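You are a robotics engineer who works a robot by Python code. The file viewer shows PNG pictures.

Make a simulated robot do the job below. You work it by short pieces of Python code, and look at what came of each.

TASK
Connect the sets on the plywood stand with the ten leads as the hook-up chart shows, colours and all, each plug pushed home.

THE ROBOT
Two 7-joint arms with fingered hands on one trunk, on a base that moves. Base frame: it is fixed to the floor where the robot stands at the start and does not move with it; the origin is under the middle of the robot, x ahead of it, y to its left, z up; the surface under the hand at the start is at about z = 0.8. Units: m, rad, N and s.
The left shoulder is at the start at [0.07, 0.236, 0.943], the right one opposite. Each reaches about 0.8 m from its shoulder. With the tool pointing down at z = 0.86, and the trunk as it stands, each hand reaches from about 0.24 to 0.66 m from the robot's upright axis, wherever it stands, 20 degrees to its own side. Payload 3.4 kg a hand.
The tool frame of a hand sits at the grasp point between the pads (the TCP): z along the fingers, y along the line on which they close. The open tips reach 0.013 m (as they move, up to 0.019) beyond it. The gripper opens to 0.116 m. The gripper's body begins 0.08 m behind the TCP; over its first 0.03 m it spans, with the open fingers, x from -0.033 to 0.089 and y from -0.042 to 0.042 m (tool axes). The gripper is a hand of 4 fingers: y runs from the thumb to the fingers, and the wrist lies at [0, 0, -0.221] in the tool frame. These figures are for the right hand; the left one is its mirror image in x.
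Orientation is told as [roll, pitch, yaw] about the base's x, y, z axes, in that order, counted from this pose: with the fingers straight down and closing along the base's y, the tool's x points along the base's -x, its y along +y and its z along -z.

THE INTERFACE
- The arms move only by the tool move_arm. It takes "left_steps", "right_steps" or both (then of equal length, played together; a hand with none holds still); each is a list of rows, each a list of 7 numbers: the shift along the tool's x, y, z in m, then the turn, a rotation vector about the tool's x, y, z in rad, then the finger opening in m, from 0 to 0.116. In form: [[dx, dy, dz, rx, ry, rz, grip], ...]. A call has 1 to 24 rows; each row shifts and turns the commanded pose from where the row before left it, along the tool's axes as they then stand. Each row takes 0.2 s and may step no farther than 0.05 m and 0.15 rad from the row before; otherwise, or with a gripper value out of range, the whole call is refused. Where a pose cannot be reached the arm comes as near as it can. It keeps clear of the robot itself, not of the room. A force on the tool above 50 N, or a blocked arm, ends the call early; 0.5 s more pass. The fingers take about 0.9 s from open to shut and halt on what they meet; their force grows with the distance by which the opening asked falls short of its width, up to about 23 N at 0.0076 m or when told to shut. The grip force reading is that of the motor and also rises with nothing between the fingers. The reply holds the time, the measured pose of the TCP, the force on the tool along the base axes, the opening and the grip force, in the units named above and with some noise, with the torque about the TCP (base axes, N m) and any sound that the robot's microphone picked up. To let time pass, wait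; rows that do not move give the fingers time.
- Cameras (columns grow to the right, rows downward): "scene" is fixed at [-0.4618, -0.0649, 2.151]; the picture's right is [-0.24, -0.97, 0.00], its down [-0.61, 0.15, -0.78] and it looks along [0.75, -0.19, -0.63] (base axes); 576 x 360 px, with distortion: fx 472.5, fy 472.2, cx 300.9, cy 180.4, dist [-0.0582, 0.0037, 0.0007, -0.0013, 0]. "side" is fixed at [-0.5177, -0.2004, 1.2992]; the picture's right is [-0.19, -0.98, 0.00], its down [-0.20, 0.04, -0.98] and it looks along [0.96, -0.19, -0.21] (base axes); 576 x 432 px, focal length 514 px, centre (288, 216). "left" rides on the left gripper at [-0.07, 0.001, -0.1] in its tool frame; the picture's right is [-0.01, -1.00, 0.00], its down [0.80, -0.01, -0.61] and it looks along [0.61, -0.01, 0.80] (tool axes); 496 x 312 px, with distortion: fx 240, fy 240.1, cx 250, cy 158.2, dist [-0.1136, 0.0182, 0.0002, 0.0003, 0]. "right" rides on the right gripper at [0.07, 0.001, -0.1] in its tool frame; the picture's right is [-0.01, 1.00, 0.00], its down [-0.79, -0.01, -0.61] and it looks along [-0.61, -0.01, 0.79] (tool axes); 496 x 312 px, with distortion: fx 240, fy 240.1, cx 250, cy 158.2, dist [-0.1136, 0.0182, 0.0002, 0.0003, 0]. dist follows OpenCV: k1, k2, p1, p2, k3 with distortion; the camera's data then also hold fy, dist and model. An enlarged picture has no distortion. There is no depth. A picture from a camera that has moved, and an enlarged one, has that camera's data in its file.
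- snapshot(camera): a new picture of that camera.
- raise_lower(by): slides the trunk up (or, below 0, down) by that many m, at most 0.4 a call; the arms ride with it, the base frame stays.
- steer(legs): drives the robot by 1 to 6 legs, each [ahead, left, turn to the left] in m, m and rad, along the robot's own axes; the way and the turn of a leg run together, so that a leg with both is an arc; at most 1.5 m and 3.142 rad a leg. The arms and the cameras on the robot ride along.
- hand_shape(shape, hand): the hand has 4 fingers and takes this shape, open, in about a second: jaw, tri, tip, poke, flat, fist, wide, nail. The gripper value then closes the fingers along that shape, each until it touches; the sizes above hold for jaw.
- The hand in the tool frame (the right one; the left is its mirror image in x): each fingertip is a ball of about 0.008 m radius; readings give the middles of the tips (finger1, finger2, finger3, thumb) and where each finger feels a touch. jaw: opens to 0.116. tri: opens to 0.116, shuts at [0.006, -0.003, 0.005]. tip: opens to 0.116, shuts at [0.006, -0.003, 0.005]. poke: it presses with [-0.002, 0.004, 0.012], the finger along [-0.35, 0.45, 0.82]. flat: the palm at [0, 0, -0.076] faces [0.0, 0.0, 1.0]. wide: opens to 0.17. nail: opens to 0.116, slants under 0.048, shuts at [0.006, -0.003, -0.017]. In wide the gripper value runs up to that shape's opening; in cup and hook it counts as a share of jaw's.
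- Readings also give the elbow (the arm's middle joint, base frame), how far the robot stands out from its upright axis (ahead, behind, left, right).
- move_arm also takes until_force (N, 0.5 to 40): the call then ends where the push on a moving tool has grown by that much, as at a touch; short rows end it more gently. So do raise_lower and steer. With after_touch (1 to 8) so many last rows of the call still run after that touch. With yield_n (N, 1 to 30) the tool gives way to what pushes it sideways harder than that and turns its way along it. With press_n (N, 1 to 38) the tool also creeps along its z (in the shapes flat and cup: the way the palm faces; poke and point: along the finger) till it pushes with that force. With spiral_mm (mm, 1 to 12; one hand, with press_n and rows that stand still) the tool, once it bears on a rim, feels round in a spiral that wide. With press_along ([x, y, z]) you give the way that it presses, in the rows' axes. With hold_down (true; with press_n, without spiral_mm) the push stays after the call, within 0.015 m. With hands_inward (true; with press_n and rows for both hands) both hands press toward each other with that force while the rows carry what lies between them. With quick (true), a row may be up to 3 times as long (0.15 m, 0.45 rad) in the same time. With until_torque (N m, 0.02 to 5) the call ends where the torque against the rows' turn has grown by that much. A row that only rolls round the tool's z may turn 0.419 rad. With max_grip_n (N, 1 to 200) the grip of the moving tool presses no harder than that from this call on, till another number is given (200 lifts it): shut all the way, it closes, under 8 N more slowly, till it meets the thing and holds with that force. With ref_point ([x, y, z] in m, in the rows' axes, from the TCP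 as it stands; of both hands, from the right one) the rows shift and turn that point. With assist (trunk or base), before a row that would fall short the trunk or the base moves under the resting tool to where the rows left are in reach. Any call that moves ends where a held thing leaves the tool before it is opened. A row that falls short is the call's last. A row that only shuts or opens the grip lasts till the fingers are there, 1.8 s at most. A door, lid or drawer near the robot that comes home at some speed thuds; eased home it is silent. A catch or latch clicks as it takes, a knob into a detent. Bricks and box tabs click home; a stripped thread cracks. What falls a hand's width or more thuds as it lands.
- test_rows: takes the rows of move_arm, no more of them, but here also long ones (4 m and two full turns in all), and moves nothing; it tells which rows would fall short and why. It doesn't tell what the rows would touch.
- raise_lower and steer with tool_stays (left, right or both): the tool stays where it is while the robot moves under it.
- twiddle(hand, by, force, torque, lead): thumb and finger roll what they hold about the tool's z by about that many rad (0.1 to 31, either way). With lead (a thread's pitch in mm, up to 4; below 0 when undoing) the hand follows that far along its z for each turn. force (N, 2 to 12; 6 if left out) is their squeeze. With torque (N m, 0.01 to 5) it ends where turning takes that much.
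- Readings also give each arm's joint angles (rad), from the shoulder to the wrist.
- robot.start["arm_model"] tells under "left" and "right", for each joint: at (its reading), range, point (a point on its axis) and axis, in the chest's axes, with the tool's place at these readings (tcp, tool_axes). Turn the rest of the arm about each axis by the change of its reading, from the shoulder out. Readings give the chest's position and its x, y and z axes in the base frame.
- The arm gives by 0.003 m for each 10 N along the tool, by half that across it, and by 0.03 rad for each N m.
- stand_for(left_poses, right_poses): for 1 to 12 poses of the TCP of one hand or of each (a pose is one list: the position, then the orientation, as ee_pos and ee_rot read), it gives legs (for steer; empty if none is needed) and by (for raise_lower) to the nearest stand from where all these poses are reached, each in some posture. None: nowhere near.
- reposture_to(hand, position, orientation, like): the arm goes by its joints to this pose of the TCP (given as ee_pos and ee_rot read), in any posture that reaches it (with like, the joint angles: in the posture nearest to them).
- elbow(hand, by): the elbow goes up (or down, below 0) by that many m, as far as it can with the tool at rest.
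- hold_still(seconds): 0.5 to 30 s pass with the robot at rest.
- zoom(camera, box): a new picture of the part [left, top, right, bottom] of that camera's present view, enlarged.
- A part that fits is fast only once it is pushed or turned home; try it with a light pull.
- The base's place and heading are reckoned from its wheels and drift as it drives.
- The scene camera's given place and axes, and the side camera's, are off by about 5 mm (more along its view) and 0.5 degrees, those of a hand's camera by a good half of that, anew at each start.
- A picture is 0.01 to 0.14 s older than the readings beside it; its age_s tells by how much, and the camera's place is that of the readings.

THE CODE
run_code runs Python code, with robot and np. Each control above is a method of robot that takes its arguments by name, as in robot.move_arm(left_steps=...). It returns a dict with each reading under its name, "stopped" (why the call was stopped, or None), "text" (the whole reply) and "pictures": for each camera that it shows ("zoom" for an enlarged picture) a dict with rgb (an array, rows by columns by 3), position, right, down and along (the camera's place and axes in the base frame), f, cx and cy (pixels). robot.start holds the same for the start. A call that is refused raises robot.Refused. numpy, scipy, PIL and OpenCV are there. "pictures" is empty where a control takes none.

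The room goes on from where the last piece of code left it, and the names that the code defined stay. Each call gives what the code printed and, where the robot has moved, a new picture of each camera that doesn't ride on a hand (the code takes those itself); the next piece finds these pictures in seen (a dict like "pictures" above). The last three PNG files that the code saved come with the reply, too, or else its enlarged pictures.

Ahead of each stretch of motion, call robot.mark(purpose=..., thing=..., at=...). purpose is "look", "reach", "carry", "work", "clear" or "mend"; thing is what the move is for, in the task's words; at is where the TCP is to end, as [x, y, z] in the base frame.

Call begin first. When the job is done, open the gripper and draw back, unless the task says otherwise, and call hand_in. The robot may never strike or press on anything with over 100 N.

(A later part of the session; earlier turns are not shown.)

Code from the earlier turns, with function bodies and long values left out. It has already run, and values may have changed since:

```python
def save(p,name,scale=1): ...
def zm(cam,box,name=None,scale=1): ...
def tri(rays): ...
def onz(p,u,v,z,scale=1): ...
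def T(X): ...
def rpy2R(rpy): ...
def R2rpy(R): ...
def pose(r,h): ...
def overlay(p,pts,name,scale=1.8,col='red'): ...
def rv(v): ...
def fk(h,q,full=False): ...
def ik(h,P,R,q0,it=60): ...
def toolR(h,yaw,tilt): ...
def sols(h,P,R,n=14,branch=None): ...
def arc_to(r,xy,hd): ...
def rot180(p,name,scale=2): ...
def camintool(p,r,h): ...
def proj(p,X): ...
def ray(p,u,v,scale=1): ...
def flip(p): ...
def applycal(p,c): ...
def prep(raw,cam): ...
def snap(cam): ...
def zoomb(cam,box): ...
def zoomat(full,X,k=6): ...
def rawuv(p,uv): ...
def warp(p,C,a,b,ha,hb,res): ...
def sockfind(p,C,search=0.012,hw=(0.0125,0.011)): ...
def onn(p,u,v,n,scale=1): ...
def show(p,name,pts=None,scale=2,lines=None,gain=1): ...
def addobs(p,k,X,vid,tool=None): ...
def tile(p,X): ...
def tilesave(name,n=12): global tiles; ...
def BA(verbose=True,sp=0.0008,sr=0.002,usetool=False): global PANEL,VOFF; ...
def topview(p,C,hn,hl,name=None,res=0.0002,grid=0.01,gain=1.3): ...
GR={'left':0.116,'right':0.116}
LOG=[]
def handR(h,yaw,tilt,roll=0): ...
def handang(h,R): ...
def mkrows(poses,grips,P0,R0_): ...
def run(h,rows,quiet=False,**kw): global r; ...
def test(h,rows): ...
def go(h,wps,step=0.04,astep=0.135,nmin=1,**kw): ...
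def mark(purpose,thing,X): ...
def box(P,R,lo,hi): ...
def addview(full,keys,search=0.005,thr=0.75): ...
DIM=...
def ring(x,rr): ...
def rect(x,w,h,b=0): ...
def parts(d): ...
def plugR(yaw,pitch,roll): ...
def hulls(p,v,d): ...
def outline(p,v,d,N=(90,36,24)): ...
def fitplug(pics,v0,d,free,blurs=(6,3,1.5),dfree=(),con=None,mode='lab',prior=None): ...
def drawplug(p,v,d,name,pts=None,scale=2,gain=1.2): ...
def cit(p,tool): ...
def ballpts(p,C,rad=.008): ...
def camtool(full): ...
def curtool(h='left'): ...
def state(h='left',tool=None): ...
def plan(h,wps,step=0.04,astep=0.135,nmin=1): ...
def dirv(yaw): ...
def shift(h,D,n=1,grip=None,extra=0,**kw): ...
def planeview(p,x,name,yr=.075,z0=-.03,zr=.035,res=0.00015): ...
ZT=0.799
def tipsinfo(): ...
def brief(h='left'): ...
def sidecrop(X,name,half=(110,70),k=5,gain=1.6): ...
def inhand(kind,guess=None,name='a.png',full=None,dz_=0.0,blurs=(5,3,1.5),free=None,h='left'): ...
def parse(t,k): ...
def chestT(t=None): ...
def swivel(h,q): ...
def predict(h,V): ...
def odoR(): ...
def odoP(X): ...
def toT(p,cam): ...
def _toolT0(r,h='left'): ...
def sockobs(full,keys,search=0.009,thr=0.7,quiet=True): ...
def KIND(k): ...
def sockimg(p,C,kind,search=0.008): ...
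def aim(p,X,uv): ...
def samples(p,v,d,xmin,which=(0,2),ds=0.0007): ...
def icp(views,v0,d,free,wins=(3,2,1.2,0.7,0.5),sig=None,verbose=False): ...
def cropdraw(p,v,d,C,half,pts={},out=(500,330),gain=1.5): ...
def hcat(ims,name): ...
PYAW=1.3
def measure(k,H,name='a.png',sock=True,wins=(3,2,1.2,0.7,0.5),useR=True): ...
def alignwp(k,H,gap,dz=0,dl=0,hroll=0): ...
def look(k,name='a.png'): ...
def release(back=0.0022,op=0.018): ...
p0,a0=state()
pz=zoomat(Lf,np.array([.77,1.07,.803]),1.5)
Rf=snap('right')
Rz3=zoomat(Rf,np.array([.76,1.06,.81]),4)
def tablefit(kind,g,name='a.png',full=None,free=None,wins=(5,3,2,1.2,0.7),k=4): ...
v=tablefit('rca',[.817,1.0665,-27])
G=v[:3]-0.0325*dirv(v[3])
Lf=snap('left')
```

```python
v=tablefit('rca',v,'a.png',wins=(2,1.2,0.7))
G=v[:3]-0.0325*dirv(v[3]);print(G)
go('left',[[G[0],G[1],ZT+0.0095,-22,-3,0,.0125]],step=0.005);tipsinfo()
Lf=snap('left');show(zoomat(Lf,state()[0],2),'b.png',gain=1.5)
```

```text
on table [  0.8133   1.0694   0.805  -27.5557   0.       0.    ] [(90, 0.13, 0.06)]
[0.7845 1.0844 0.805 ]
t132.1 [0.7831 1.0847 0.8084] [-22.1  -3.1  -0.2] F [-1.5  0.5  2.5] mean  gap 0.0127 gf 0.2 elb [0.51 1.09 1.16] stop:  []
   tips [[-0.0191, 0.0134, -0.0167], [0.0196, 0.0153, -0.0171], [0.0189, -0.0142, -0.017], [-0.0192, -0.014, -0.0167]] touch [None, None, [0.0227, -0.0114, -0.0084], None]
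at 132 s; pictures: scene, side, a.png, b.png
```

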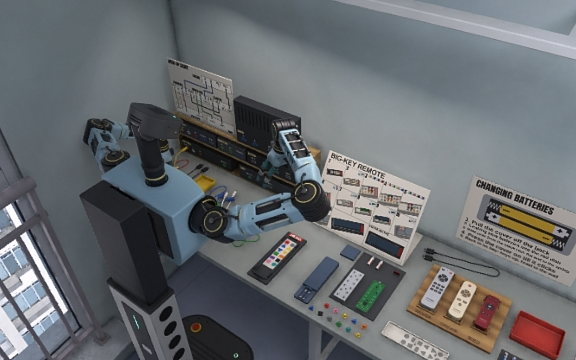

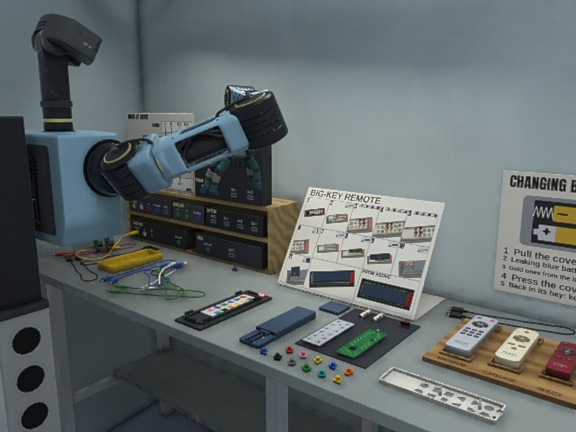

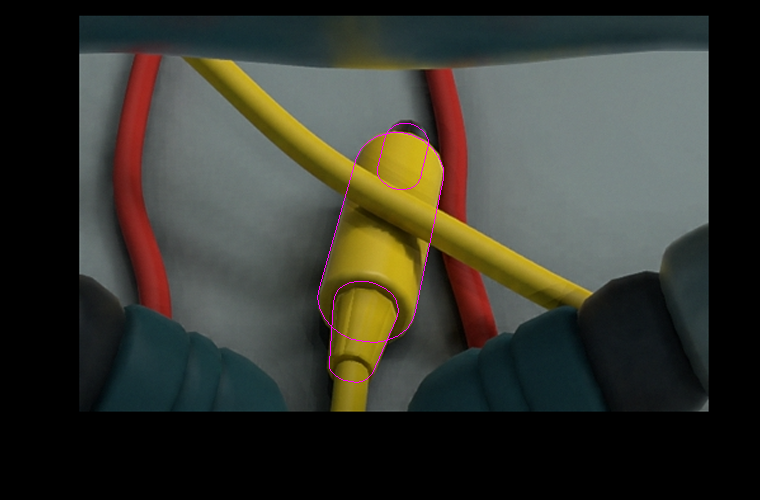

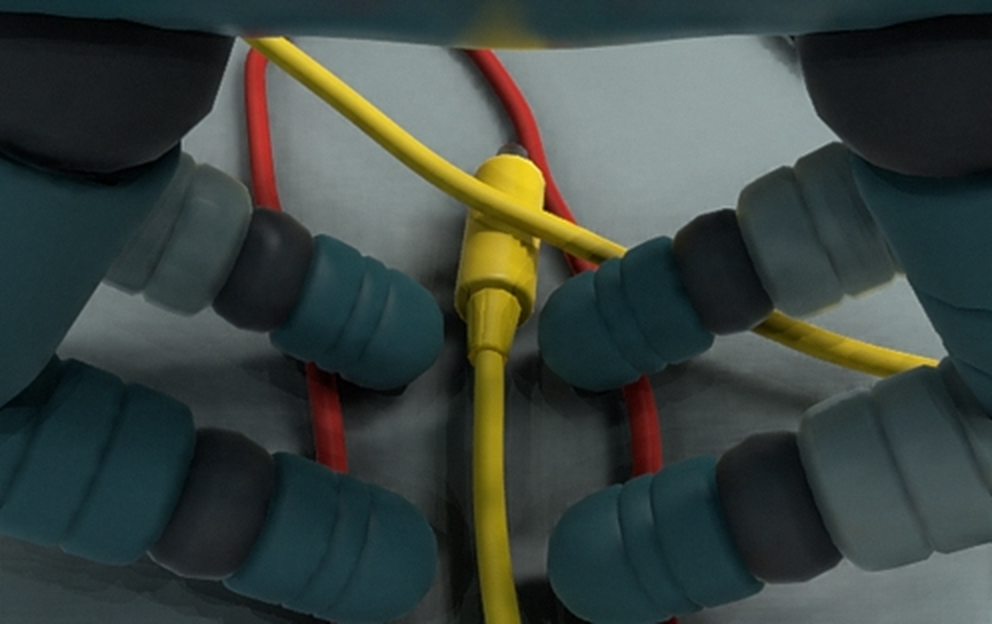

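```python
def grab():
    shift('left',[0,0,0],n=1,grip=0.0,press_n=3,max_grip_n=5);tipsinfo()
grab()
p0,a0=state();dv0=dirv(a0[0])
mark('carry','second yellow plug to CONVERTER VIDEO',[0.79,1.10,0.87])
go('left',[[*(p0-0.010*dv0)[:2],p0[2]+0.007,a0[0],-2,0,0],[*(p0-0.028*dv0)[:2],p0[2]+0.016,a0[0]+2,0,0,0],[0.765,1.095,0.86,-12,0,0,0]],step=0.012,max_grip_n=10);tipsinfo()
Lf=snap('left');show(Lf,'a.png',gain=1.4)
Rf=snap('right');Rz3=zoomat(Rf,np.array([.76,1.06,.82]),4);show(Rz3,'c.png',gain=1.4)
```

```text
t132.9 [0.784  1.085  0.8068] [-22.1  -3.3  -0.1] F [ 0.  -0.6  1.4] mean  gap 0.0 gf 0.9 elb [0.51 1.09 1.16] stop:  []
   tips [[-0.0186, 0.0086, -0.0155], [0.0185, 0.0102, -0.0167], [0.0189, -0.0099, -0.0167], [-0.0192, -0.006, -0.0153]] touch [None, [0.0217, 0.0045, -0.0109], [0.0211, -0.0051, -0.0123], None]
t135.4 [0.7656 1.0935 0.8611] [-12.    0.2  -0. ] F [-0.6  0.4 -0.3] mean  gap 0.0 gf 4.6 elb [0.45 1.1  1.16] stop:  []
   tips [[-0.0189, 0.0072, -0.0157], [0.0191, 0.0072, -0.0173], [0.0191, -0.0062, -0.018], [-0.0185, -0.0054, -0.0156]] touch None
at 135 s; pictures: scene, side, a.png, c.png
```

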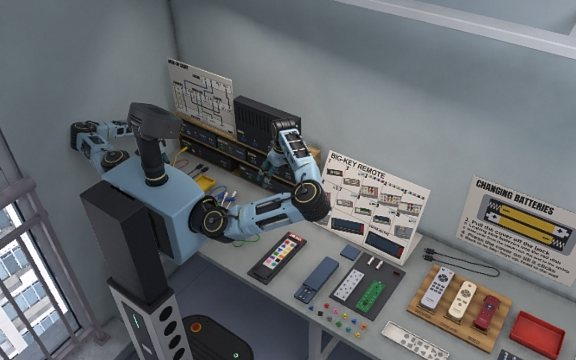

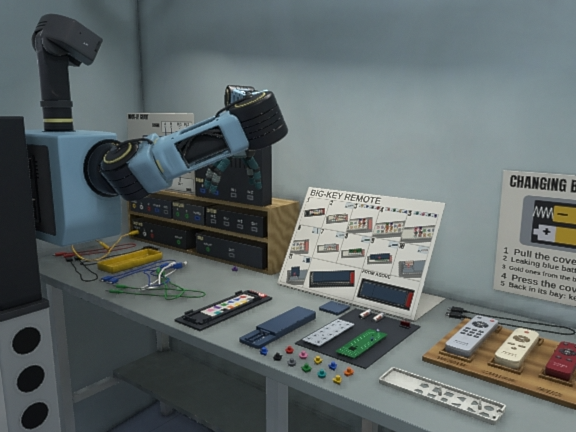

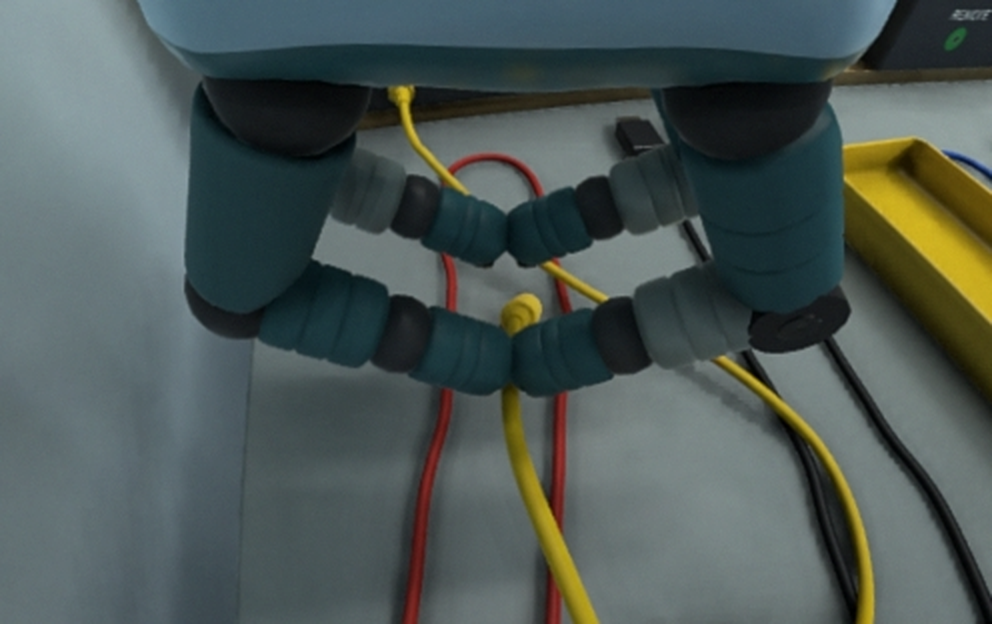

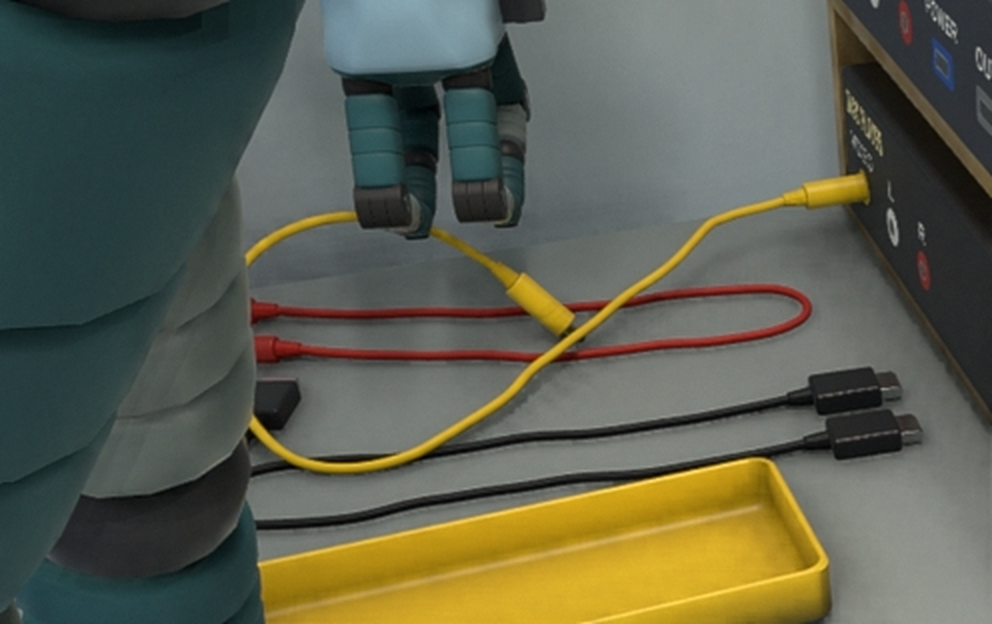

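```python
mark('mend','second yellow plug',[0.745,1.098,0.81])
go('left',[[0.752,1.097,0.842,-14,0,0,0],[0.742,1.099,0.823,-15,0,0,0]],step=0.012)
run('left',[[0,0,0,0,0,0,0.012],[0,0,-0.006,0,0,0,0.018],[0,0,-0.008,0,0,0,0.018]],quiet=True);brief()
Lf=snap('left');show(zoomat(Lf,state()[0]-[0,0,.02],1.7),'a.png',gain=1.5)
Rf=snap('right');Rz3=zoomat(Rf,np.array([.74,1.06,.82]),4);show(Rz3,'c.png',gain=1.4)
```

```text
t136.9 [0.742  1.0997 0.8216] [-15.    0.1   0.3] F [ 0.3  0.2 -0.5] mean  gap 0.0 gf 4.2 elb [0.45 1.11 1.16] stop:  []
t138.7 [0.7417 1.0983 0.8359] [-15.   -0.1   0.4] F [-0.   1.5  0.3] mean  gap 0.0179 gf 0.1 elb [0.44 1.1  1.16] stop:  []
at 139 s; pictures: scene, side, a.png, c.png
```

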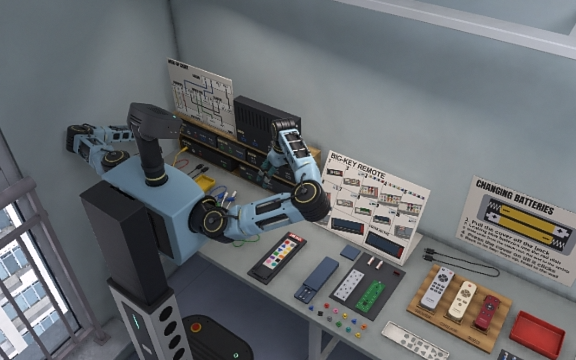

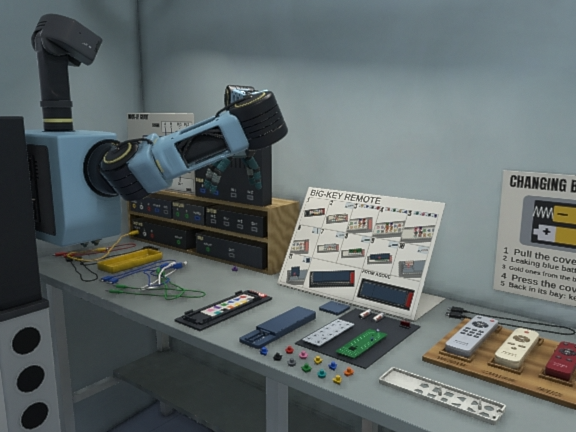

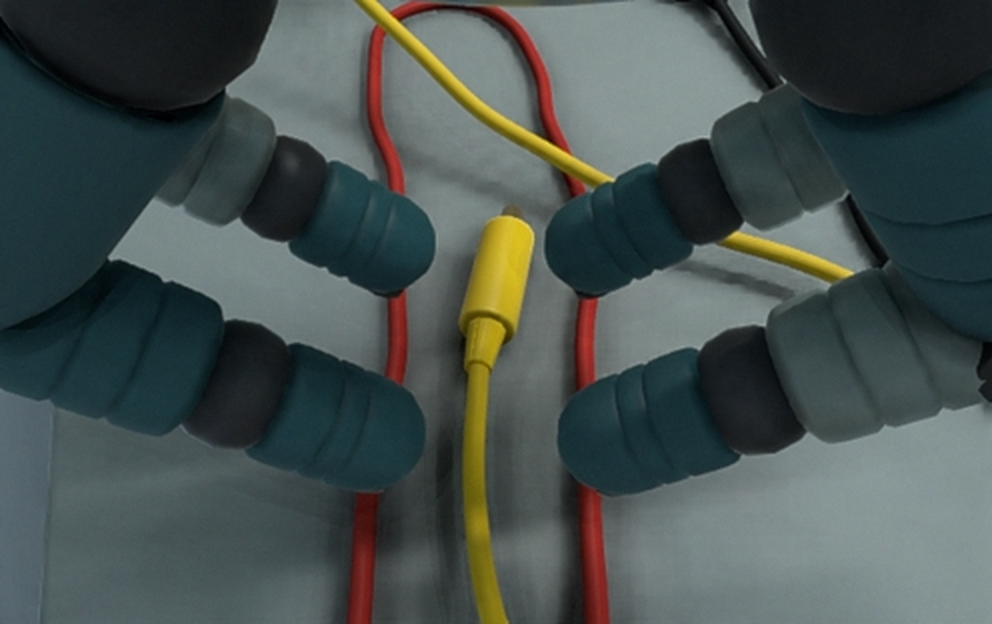

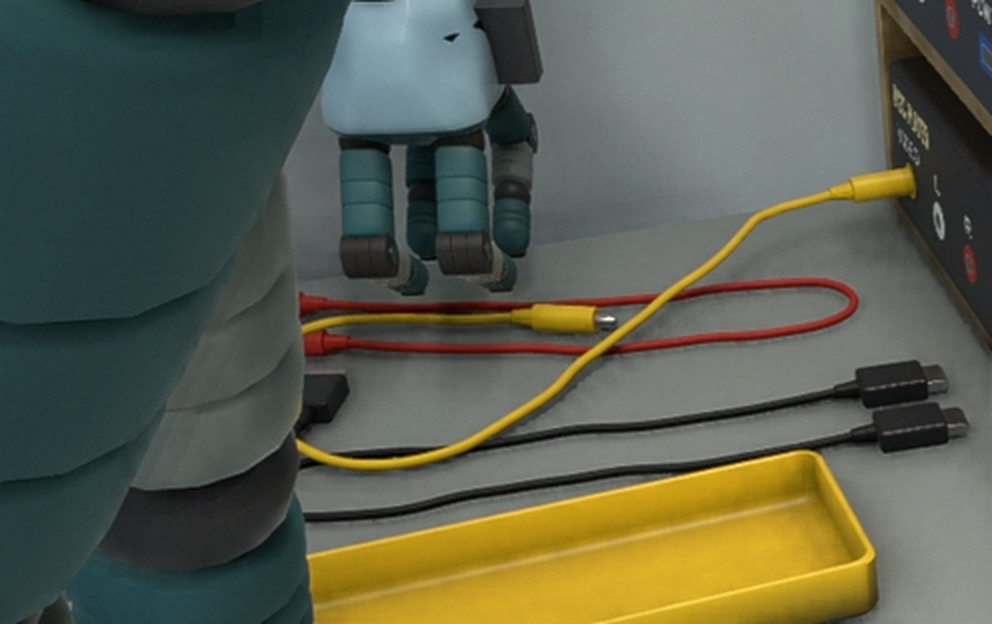

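```python
import time
Lf=snap('left');show(Lf,'b.png',scale=2,gain=1.3)
v=tablefit('rca',[.78,1.087,-25],full=Lf)
brief()
```

```text
on table [  0.778    1.0833   0.805  -25.3755   0.       0.    ] [(72, 0.12, 0.1)]
t138.7 [0.7417 1.0983 0.8359] [-15.   -0.1   0.4] F [-0.   1.5  0.3] mean  gap 0.0179 gf 0.1 elb [0.44 1.1  1.16] stop:  []
at 139 s; pictures: b.png, a.png
```

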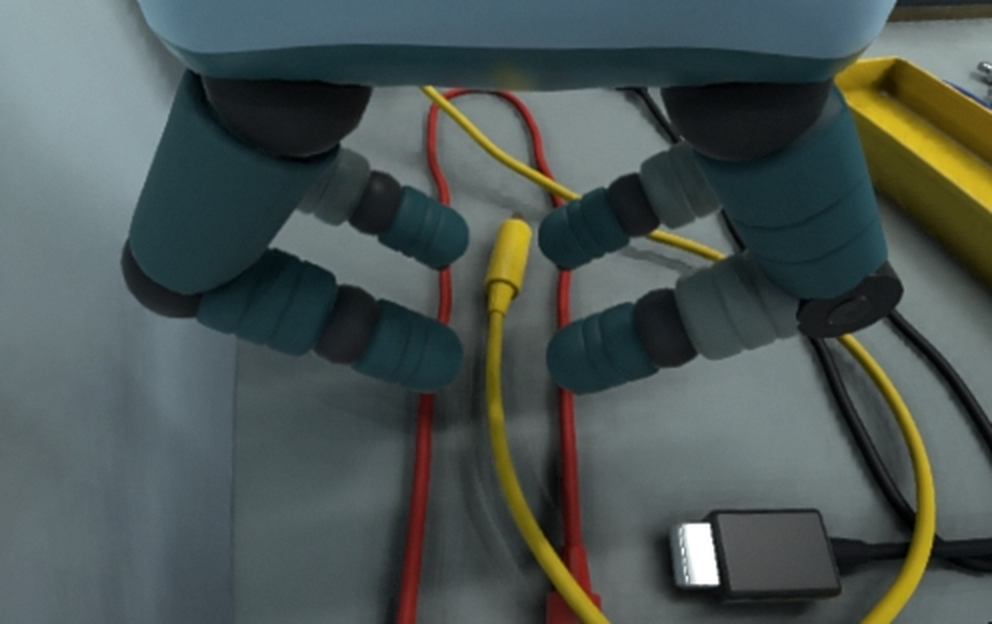

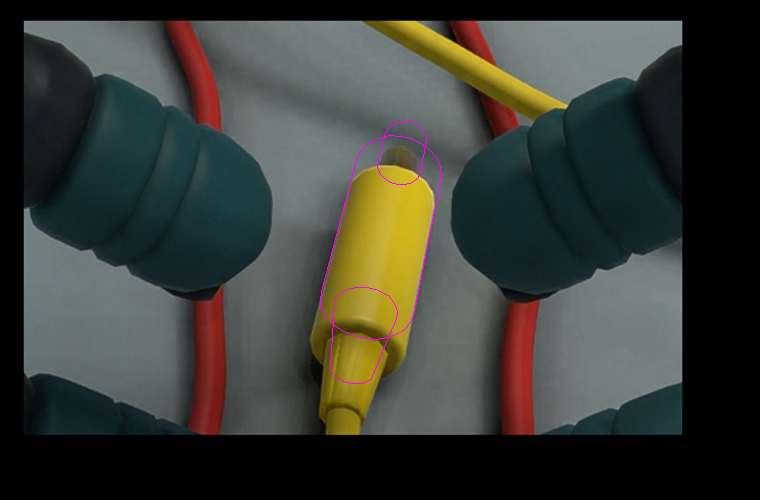

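```python
v=tablefit('rca',[.7705,1.0865,-24],full=Lf)
topview(Lf,[.75,1.09,ZT+.002],.09,.07,'b.png',res=.00025)
```

```text
on table [  0.7723   1.0861   0.805  -25.2085   0.       0.    ] [(105, 0.1, 0.03)]
at 139 s; pictures: a.png, b.png
```

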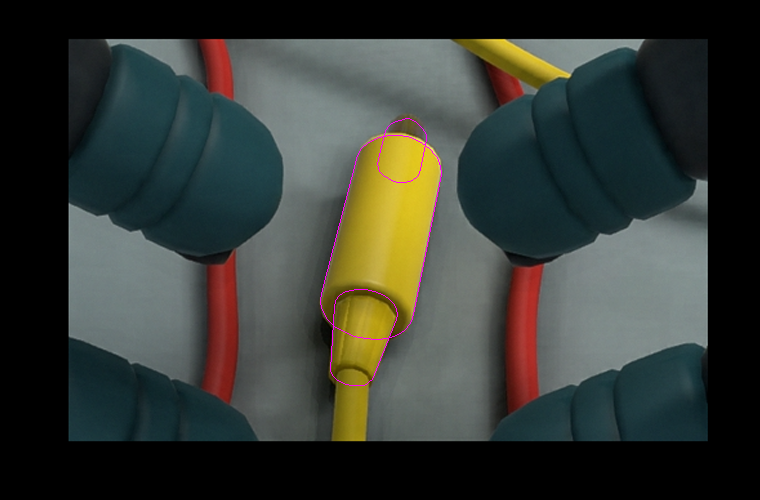

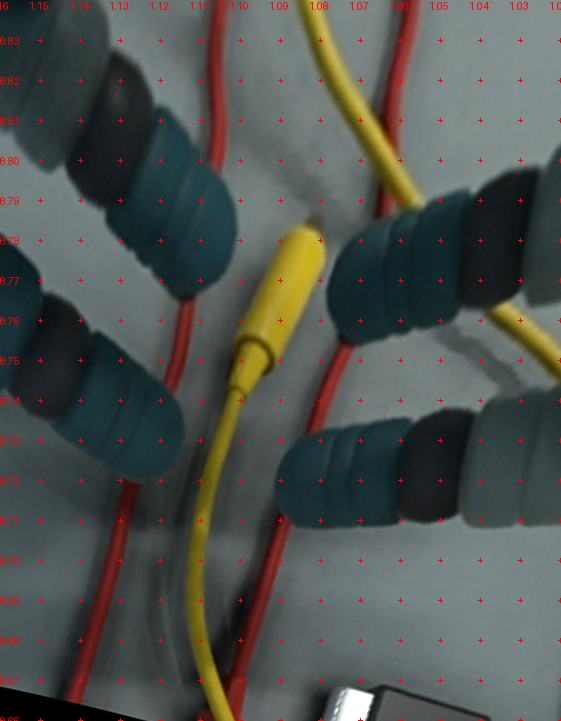

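```python
S=v[:3]-0.0325*dirv(v[3])
mark('reach','yellow lead, second plug',[S[0],S[1],ZT+.008])
go('left',[[S[0],S[1],ZT+.021,-18,0,0,.0115],[S[0],S[1],ZT+.013,-18,0,0,.0115]],step=.008,astep=.05,max_grip_n=5)
shift('left',[0,0,-.009],n=5,until_force=3.5)
tipsinfo()
Lf=snap('left');pz=zoomat(Lf,S+[-.005,0,0],2.5);show(pz,'a.png',scale=1.6,gain=1.4)
```

```text
t140.2 [0.743  1.1004 0.8112] [-18.1  -0.1  -0.3] F [-0.4  0.  -0.3] mean  gap 0.0111 gf 0.1 elb [0.45 1.1  1.16] stop:  []
t141.6 [0.7435 1.1021 0.8095] [-18.1  -0.   -0.4] F [ 0.6 -0.5  1.7] mean  gap 0.0111 gf 0.1 elb [0.46 1.1  1.16] stop: stopped in row 4 (left hand): the force on the tool changed by as much as was asked; the c []
   tips [[-0.019, 0.0143, -0.0172], [0.0196, 0.0139, -0.0162], [0.0197, -0.0147, -0.0177], [-0.0194, -0.0134, -0.0166]] touch None
at 142 s; pictures: scene, side, a.png
```

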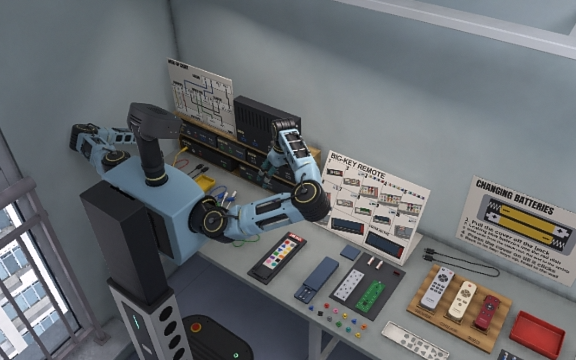

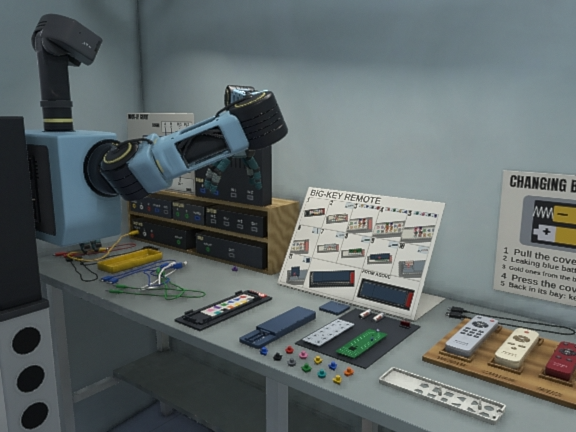

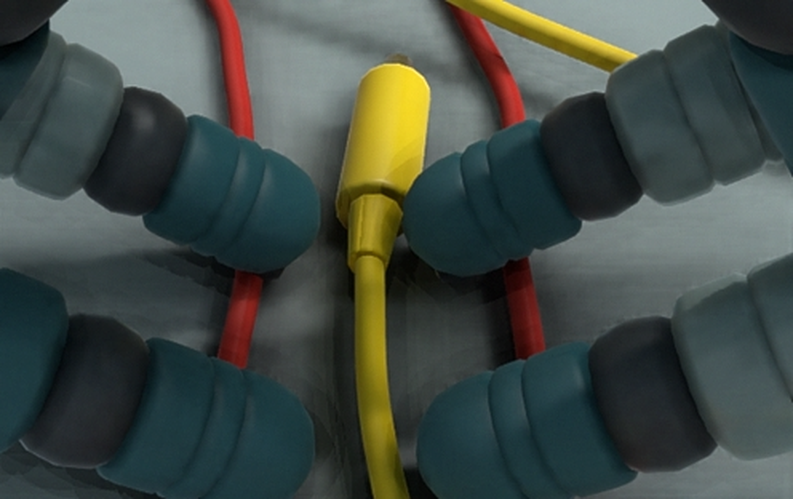

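```python
shift('left',[0,-.0012,0],n=1,grip=0.0,press_n=3,max_grip_n=5,extra=3);tipsinfo()
Lf=snap('left');pz=zoomat(Lf,S+[-.005,0,0],2.5);show(pz,'a.png',scale=1.6,gain=1.4)
```

```text
t142.8 [0.7444 1.0987 0.8097] [-18.2   0.1  -0.4] F [-0.2  0.8  3.5] mean [-0.3  1.   2.1] gap 0.0 gf 5.0 elb [0.46 1.1  1.16] stop:  []
   tips [[-0.0194, 0.008, -0.0157], [0.0189, 0.0071, -0.018], [0.019, -0.0089, -0.0178], [-0.0192, -0.0053, -0.0173]] touch [None, [0.0207, 0.0023, -0.0138], [0.0196, -0.003, -0.0141], None]
at 143 s; pictures: scene, side, a.png
```

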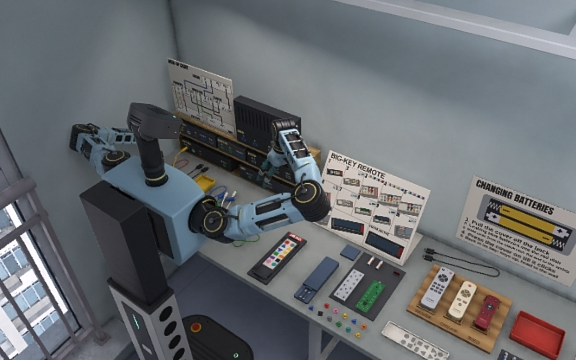

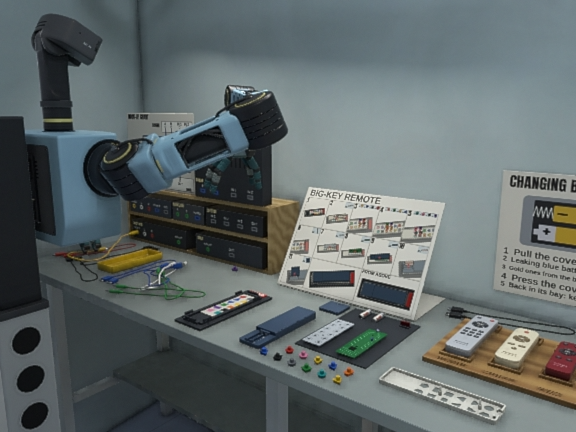

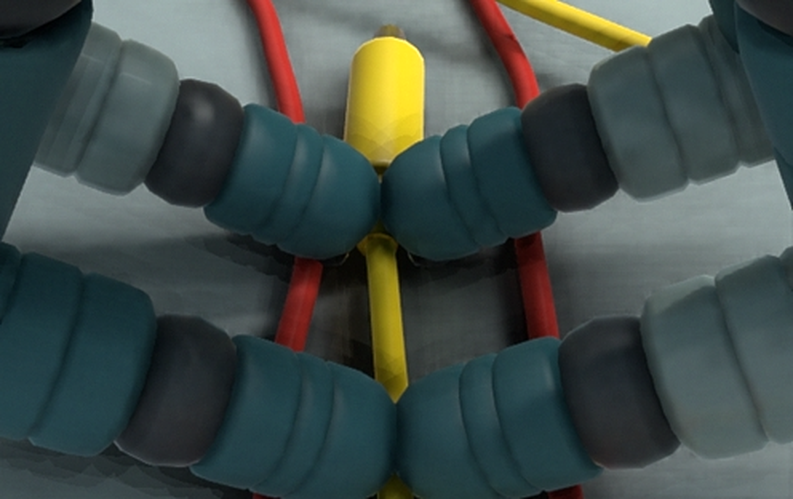

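```python
mark('mend','yellow lead, second plug',[S[0],S[1],ZT+.008])
shift('left',[0,.001,0],n=1,grip=0.028,extra=1,press_n=1.5)
shift('left',[0,0,.005],n=1,grip=0.028)
shift('left',[0,0,0],n=1,grip=0.0115)
Lf=snap('left');pz=zoomat(Lf,S+[-.005,0,0],2.5);show(pz,'b.png',scale=1.6,gain=1.4)
v=tablefit('rca',v,full=Lf,k=3)
```

```text
t144.7 [0.7429 1.1011 0.8084] [-18.1  -0.   -0.2] F [0.1 0.9 1.5] mean  gap 0.0285 gf 0.0 elb [0.46 1.1  1.16] stop:  []
t145.5 [0.7406 1.101  0.8137] [-18.1  -0.   -0.3] F [-0.   0.4  0.2] mean  gap 0.0274 gf 0.1 elb [0.45 1.11 1.16] stop:  []
t146.7 [0.7406 1.1012 0.8137] [-18.1  -0.1  -0.4] F [0.3 0.1 0.3] mean [ 0.1  0.2 -0. ] gap 0.0115 gf 0.1 elb [0.45 1.11 1.16] stop:  []
on table [  0.7722   1.0894   0.805  -23.8128   0.       0.    ] [(81, 0.08, 0.02)]
at 147 s; pictures: scene, side, b.png, a.png
```

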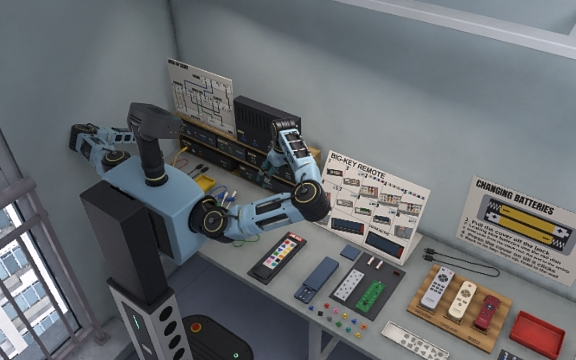

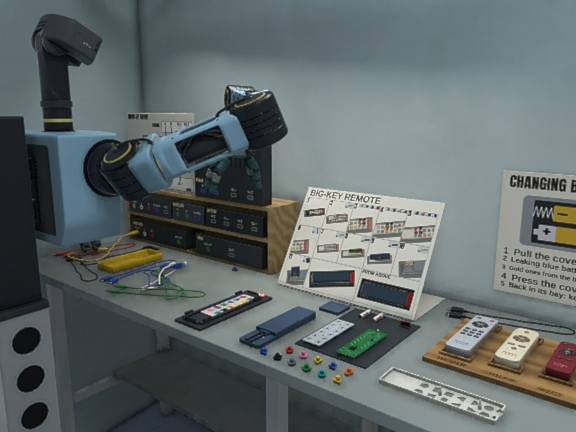

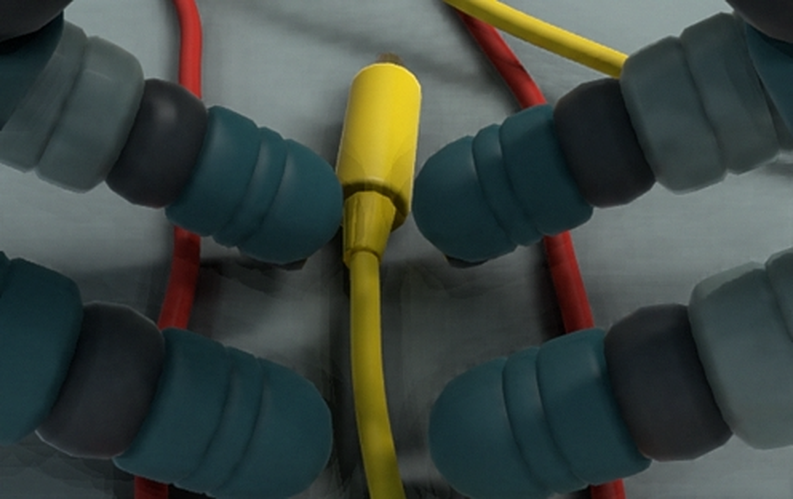

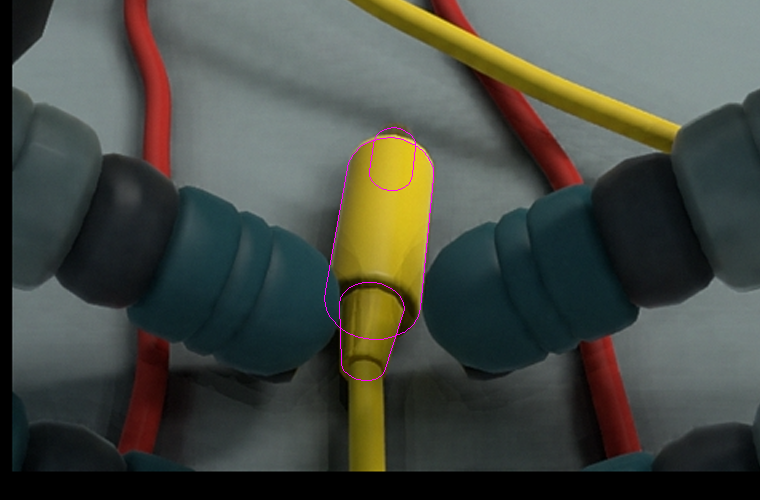

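```python
def pinch(S,yaw,op=None,wait=3):
    p,a=state('left')
    D=np.array([S[0],S[1],ZT+.004])-p
    n=max(3,int(np.ceil(-D[2]/.002)))
    R=curtool()[1];g=GR['left'] if op is None else op
    rows=[[*map(float,R.T@np.array([D[0],D[1],D[2]/n])),0,0,0,g]]+[[*map(float,R.T@np.array([0,0,D[2]/n])),0,0,0,g]]*(n-1)
    run('left',rows,until_force=3.5,max_grip_n=5)
S=v[:3]-0.032*dirv(v[3])
mark('reach','yellow lead, second plug',[S[0],S[1],ZT+.008])
pinch(S,-18)
if state()[0][2]<0.8085:
    shift('left',[0,0,0],n=1,grip=0.0,press_n=3,max_grip_n=5,extra=2);tipsinfo()
Lf=snap('left');pz=zoomat(Lf,S+[-.005,0,0],2.5);show(pz,'a.png',scale=1.6,gain=1.4)
```

```text
t148.4 [0.7437 1.1023 0.8086] [-18.2  -0.   -0.3] F [-0.4 -0.3  1.3] mean  gap 0.011 gf 0.0 elb [0.46 1.1  1.16] stop: stopped in row 6 (left hand): the force on the tool changed by as much as was asked; the c []
at 148 s; pictures: scene, side, a.png
```

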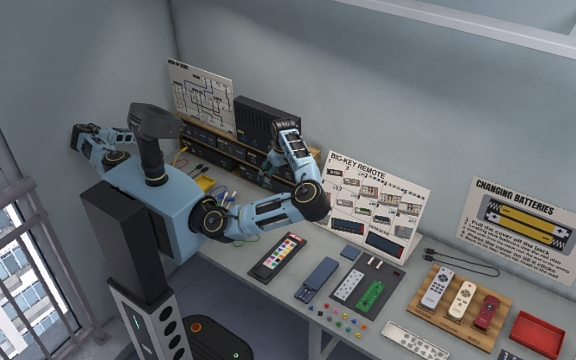

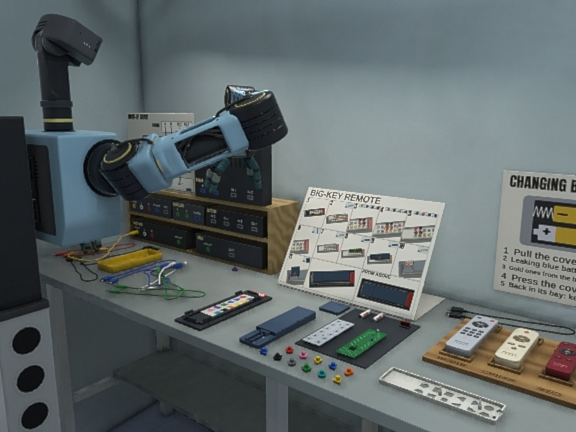

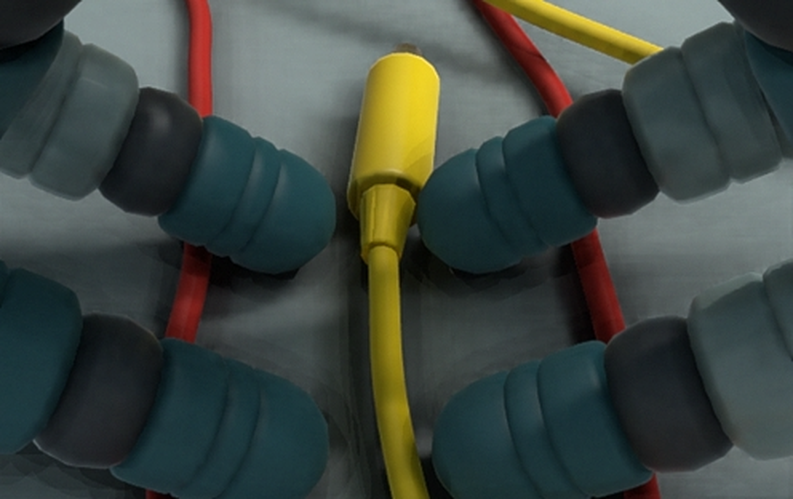

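```python
shift('left',[0,0,0],n=1,grip=0.0,press_n=3.5,max_grip_n=5,extra=2);tipsinfo()
Lf=snap('left');pz=zoomat(Lf,S+[-.005,0,0],2.5);show(pz,'a.png',scale=1.6,gain=1.4)
```

```text
t150.0 [0.7437 1.1019 0.8087] [-18.2   0.   -0.3] F [ 0.8 -0.2  1.7] mean [-0.3  0.2  3.3] gap 0.0 gf 2.6 elb [0.46 1.1  1.16] stop:  []
   tips [[-0.0191, 0.0073, -0.0175], [0.0191, 0.0086, -0.017], [0.0192, -0.0085, -0.0177], [-0.019, -0.0071, -0.0169]] touch [None, [0.0197, 0.0036, -0.0143], [0.0195, -0.003, -0.0141], None]
at 150 s; pictures: scene, side, a.png
```

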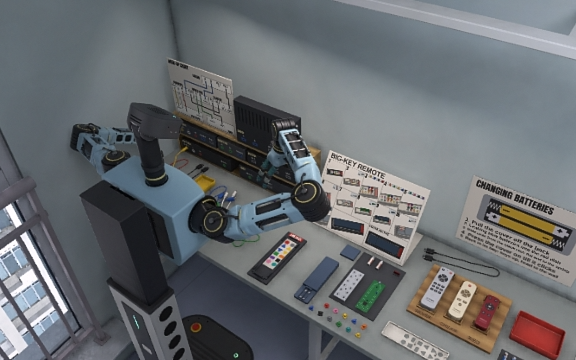

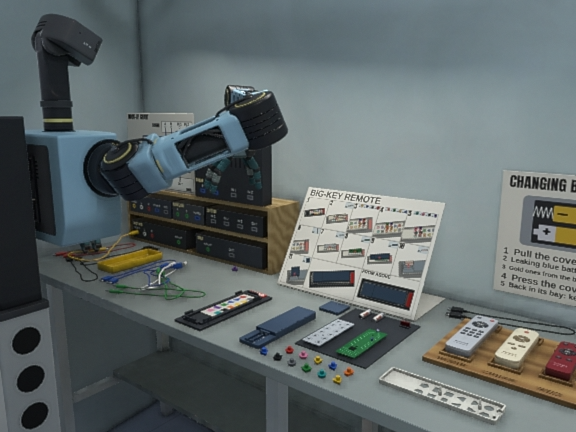

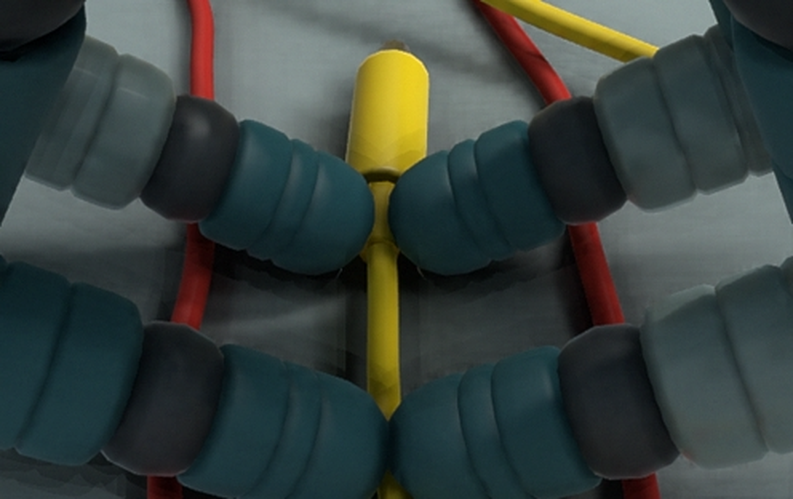

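```python
import re
print(len(LOG))
print(LOG[-1])
for i,t in enumerate(LOG):
    m=[l for l in t.split('\n') if l.startswith('left')]
    s=' '.join(m)
    if 'touch' in s:
        g=lambda key:(re.search(key+r'[^\[\d-]*(\[.*?\]\]|\[.*?\]|[-\d.]+)',s) or [0,''])[1]
        print(i,t.split('\n')[0][:14],'|',g('ee_pos'),g('finger_gap'),g('gripper_force'),s[s.find('touch'):][:150])
```

```text
0.0] left_finger_gap: 0.0 left_gripper_force: 11.9 left_shape: nail left_fingertips: [[-0.019, 0.0079, -0.0175], [0.019, 0.0079, -0.0175], [0.0196, -0.0097, -0.0168], [-0.0192, -0.0068, -0.0164]] 0.0 11.9 touch: [-, [0.0191, 0.0023, -0.0168], [0.0195, -0.0038, -0.0167], -] left_joint angles: [2.026, 1.054, -1.408, 1.524, 1.459, -1.958, -0.583] left_elbo
34 t: 98.4 | [1.3472, 0.0416, 1.2094] left_ee_rot: [0.001, 0.349, 2.888] left_wrist_force: [0.1, 0.2, -0.9] left_wrist_torque: [0.0, -0.03, -0.02] left_finger_gap: 0.0 left_gripper_force: 11.7 left_shape: nail left_fingertips: [[-0.019, 0.0079, -0.0175], [0.019, 0.0079, -0.0175], [0.0196, -0.0097, -0.0168], [-0.0192, -0.0068, -0.0164]] 0.0 11.7 touch: [-, [0.0187, 0.0032, -0.0167], [0.0193, -0.0041, -0.0172], -] left_joint angles: [2.058, 1.054, -1.447, 1.522, 1.473, -1.948, -0.583] left_elbo
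35 t: 103.2 | [1.3335, 0.0366, 1.3523] left_ee_rot: [-0.003, 0.564, 2.338] left_wrist_force: [0.1, -0.2, -0.4] left_wrist_torque: [0.01, 0.01, -0.02] left_finger_gap: 0.0 left_gripper_force: 12.3 left_shape: nail left_fingertips: [[-0.019, 0.0079, -0.0175], [0.019, 0.0079, -0.0175], [0.0196, -0.0097, -0.0168], [-0.0192, -0.0068, -0.0164]] 0.0 12.3 touch: [-, [0.0199, 0.0023, -0.0173], [0.0189, -0.0031, -0.0168], -] left_joint angles: [2.505, 0.944, -1.677, 1.265, 1.696, -1.827, -1.215] left_elbo
36 t: 109.2 | [1.334, 0.0348, 1.3533] left_ee_rot: [-0.006, 0.563, 2.336] left_wrist_force: [-0.5, 0.4, -0.2] left_wrist_torque: [0.0, 0.0, 0.0] left_finger_gap: 0.0 left_gripper_force: 12.2 left_shape: nail left_fingertips: [[-0.019, 0.0079, -0.0175], [0.019, 0.0079, -0.0175], [0.0196, -0.0097, -0.0168], [-0.0192, -0.0068, -0.0164]] 0.0 12.2 touch: [-, [0.0194, 0.0028, -0.0174], [0.0181, -0.0025, -0.0168], -] left_joint angles: [2.923, 0.801, -2.389, 1.26, 2.094, -1.569, -1.304] left_elbow
37 t: 111.3 | [1.3354, 0.0365, 1.3519] left_ee_rot: [-0.002, 0.562, 2.336] left_wrist_force: [0.3, 0.1, 0.1] left_wrist_torque: [-0.02, 0.04, 0.02] left_finger_gap: 0.0 left_gripper_force: 12.3 left_shape: nail left_fingertips: [[-0.019, 0.0079, -0.0175], [0.019, 0.0079, -0.0175], [0.0196, -0.0097, -0.0168], [-0.0192, -0.0068, -0.0164]] 0.0 12.3 touch: [-, [0.0189, 0.0037, -0.0174], [0.0181, -0.0027, -0.0166], -] left_joint angles: [2.902, 0.845, -2.409, 1.131, 2.066, -1.599, -1.457] left_elbo
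38 t: 116.5 | [1.3929, 0.0846, 0.8202] left_ee_rot: [0.0, 0.019, 2.299] left_wrist_force: [-0.3, 0.3, -1.3] left_wrist_torque: [-0.01, 0.01, 0.02] left_finger_gap: 0.0 left_gripper_force: 12.0 left_shape: nail left_fingertips: [[-0.019, 0.0079, -0.0175], [0.0192, 0.0077, -0.0176], [0.0196, -0.0097, -0.0168], [-0.0189, -0.007, -0.0179]] 0.0 12.0 touch: [-, [0.0187, 0.0028, -0.0172], [0.0189, -0.0026, -0.0169], -] left_joint angles: [1.618, 1.072, -2.129, 1.084, 1.852, -1.108, -1.627] left_elbo
39 t: 117.6 | [1.4098, 0.0724, 0.8162] left_ee_rot: [0.001, 0.143, 2.306] left_wrist_force: [0.1, 0.4, -0.6] left_wrist_torque: [-0.01, -0.01, 0.0] left_finger_gap: 0.0 left_gripper_force: 12.3 left_shape: nail left_fingertips: [[-0.019, 0.0079, -0.0175], [0.0192, 0.0077, -0.0176], [0.0196, -0.0097, -0.0168], [-0.0191, -0.007, -0.0175]] 0.0 12.3 touch: [-, [0.0196, 0.0036, -0.0174], [0.0186, -0.0032, -0.0169], -] left_joint angles: [1.592, 1.094, -2.101, 1.098, 1.838, -0.981, -1.627] left_elbo
40 t: 119.9 | [1.4168, 0.0658, 0.8161] left_ee_rot: [-0.001, 0.144, 2.307] left_wrist_force: [-3.5, 3.7, 0.0] left_wrist_torque: [-0.07, -0.06, 0.0] left_finger_gap: 0.0 left_gripper_force: 12.3 left_shape: nail left_fingertips: [[-0.019, 0.0079, -0.0175], [0.0192, 0.0077, -0.0176], [0.0196, -0.0097, -0.0168], [-0.0191, -0.007, -0.0175]] 0.0 12.3 touch: [-, [0.0193, 0.0027, -0.0173], [0.0186, -0.0024, -0.0173], -] left_joint angles: [1.559, 1.051, -2.077, 1.025, 1.864, -0.986, -1.656] left_elbo
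41 t: 121.9 | [1.4202, 0.0614, 0.8164] left_ee_rot: [-0.003, 0.146, 2.305] left_wrist_force: [-13.4, 13.4, -0.9] left_wrist_torque: [-0.28, -0.29, -0.06] left_finger_gap: 0.0 left_gripper_force: 21.8 left_shape: nail left_fingertips: [[-0.0188, 0.007, -0.0189], [0.0192, 0.0077, -0.0176], [0.0196, -0.0085, -0.0178], [-0.019, -0.0069, -0.0177]] 0.0 21.8 touch: [-, [0.0206, 0.004, -0.0182], [0.019, -0.0036, -0.0176], -] left_joint angles: [1.536, 1.014, -2.059, 0.967, 1.883, -0.995, -1.679] left_elbow:
42 t: 123.3 | [1.419, 0.0613, 0.8156] left_ee_rot: [-0.001, 0.146, 2.305] left_wrist_force: [-6.3, 6.4, 0.9] left_mean force: [-6.46, 7.53, 0.28] left_wrist_torque: [-0.07, -0.13, -0.07] left_finger_gap: 0.0 left_gripper_force: 12.0 left_shape: nail left_fingertips: [[-0.0193, 0.0067, -0.0176], [0.0192, 0.0077, -0.0176], [0.0194, -0.0091, -0.0181], [-0.019, -0.0069, -0.0177]] 0.0 12.0 touch: [-, [0.0195, 0.0032, -0.018], [0.0194, -0.0041, -0.0177], -] left_joint angles: [1.545, 1.03, -2.061, 0.991, 1.871, -0.993, -1.669] left_elbow:
43 t: 124.4 | [1.418, 0.0626, 0.8161] left_ee_rot: [-0.001, 0.143, 2.303] left_wrist_force: [5.1, -5.3, 0.3] left_mean force: [4.2, -3.77, 0.55] left_wrist_torque: [0.11, 0.09, 0.03] left_finger_gap: 0.0 left_gripper_force: 12.1 left_shape: nail left_fingertips: [[-0.0193, 0.0067, -0.0176], [0.0192, 0.0077, -0.0176], [0.0194, -0.0091, -0.0181], [-0.019, -0.0069, -0.0177]] 0.0 12.1 touch: [-, [0.0193, 0.0036, -0.0177], [0.019, -0.0031, -0.0179], -] left_joint angles: [1.557, 1.052, -2.063, 1.028, 1.854, -0.993, -1.651] left_elbow
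48 t: 132.1 | [1.331, 0.1312, 0.7933] left_ee_rot: [0.002, -0.052, 1.893] left_wrist_force: [-0.6, 1.4, 2.5] left_wrist_torque: [-0.07, -0.02, 0.01] left_finger_gap: 0.0127 left_gripper_force: 0.2 left_shape: nail left_fingertips: [[-0.0191, 0.0134, -0.0167], [0.0196, 0.0153, -0.0171], [0.0189, -0.0142, -0.017], [-0.0192, -0.014, -0.0167]] 0.0127 0.2 touch: [-, -, [0.0227, -0.0114, -0.0084], -] left_joint angles: [1.567, 1.288, -2.073, 1.426, 1.635, -1.121, -1.854] left_elbow: [1.1582, 0.3252, 1.16
49 t: 132.9 | [1.3308, 0.1295, 0.7936] left_ee_rot: [0.002, -0.052, 1.893] left_wrist_force: [-0.4, -0.4, 1.4] left_wrist_torque: [-0.02, -0.03, -0.01] left_finger_gap: 0.0 left_gripper_force: 0.9 left_shape: nail left_fingertips: [[-0.0186, 0.0086, -0.0155], [0.0185, 0.0102, -0.0167], [0.0189, -0.0099, -0.0167], [-0.0192, -0.006, -0.0153]] 0.0 0.9 touch: [-, [0.0217, 0.0045, -0.0109], [0.0211, -0.0051, -0.0123], -] left_joint angles: [1.569, 1.288, -2.075, 1.426, 1.634, -1.119, -1.85] left_elbow
55 t: 142.8 | [1.3157, 0.1701, 0.7926] left_ee_rot: [0.005, 0.004, 1.965] left_wrist_force: [0.5, 0.7, 3.5] left_mean force: [0.56, 0.87, 2.12] left_wrist_torque: [-0.06, 0.01, -0.04] left_finger_gap: 0.0 left_gripper_force: 5.0 left_shape: nail left_fingertips: [[-0.0194, 0.008, -0.0157], [0.0189, 0.0071, -0.018], [0.019, -0.0089, -0.0178], [-0.0192, -0.0053, -0.0173]] 0.0 5.0 touch: [-, [0.0207, 0.0023, -0.0138], [0.0196, -0.003, -0.0141], -] left_joint angles: [1.529, 1.487, -2.019, 1.581, 1.566, -1.077, -1.81] left_elbow:
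59 t: 148.4 | [1.3185, 0.1712, 0.7912] left_ee_rot: [0.005, 0.002, 1.965] left_wrist_force: [-0.5, 0.1, 1.3] left_wrist_torque: [-0.02, 0.03, 0.02] left_finger_gap: 0.011 left_gripper_force: 0.0 left_shape: nail left_fingertips: [[-0.0196, 0.0139, -0.0172], [0.0183, 0.0134, -0.0181], [0.0194, -0.0135, -0.0168], [-0.0187, -0.014, -0.0168]] 0.011 0.0 touch: [[-0.021, 0.0107, -0.0082], -, [0.0184, -0.0105, -0.0082], [-0.0187, -0.0108, -0.0082]] left_joint angles: [1.517, 1.477, -2.011, 1.564, 1.573,
60 t: 150.0 | [1.3182, 0.171, 0.7914] left_ee_rot: [0.005, 0.002, 1.965] left_wrist_force: [0.4, -0.7, 1.7] left_mean force: [-0.04, 0.39, 3.32] left_wrist_torque: [-0.03, -0.03, 0.01] left_finger_gap: 0.0 left_gripper_force: 2.6 left_shape: nail left_fingertips: [[-0.0191, 0.0073, -0.0175], [0.0191, 0.0086, -0.017], [0.0192, -0.0085, -0.0177], [-0.019, -0.0071, -0.0169]] 0.0 2.6 touch: [-, [0.0197, 0.0036, -0.0143], [0.0195, -0.003, -0.0141], -] left_joint angles: [1.517, 1.477, -2.009, 1.564, 1.574, -1.075, -1.82] left_elbow:
at 150 s; pictures: none, as the robot has not moved
```

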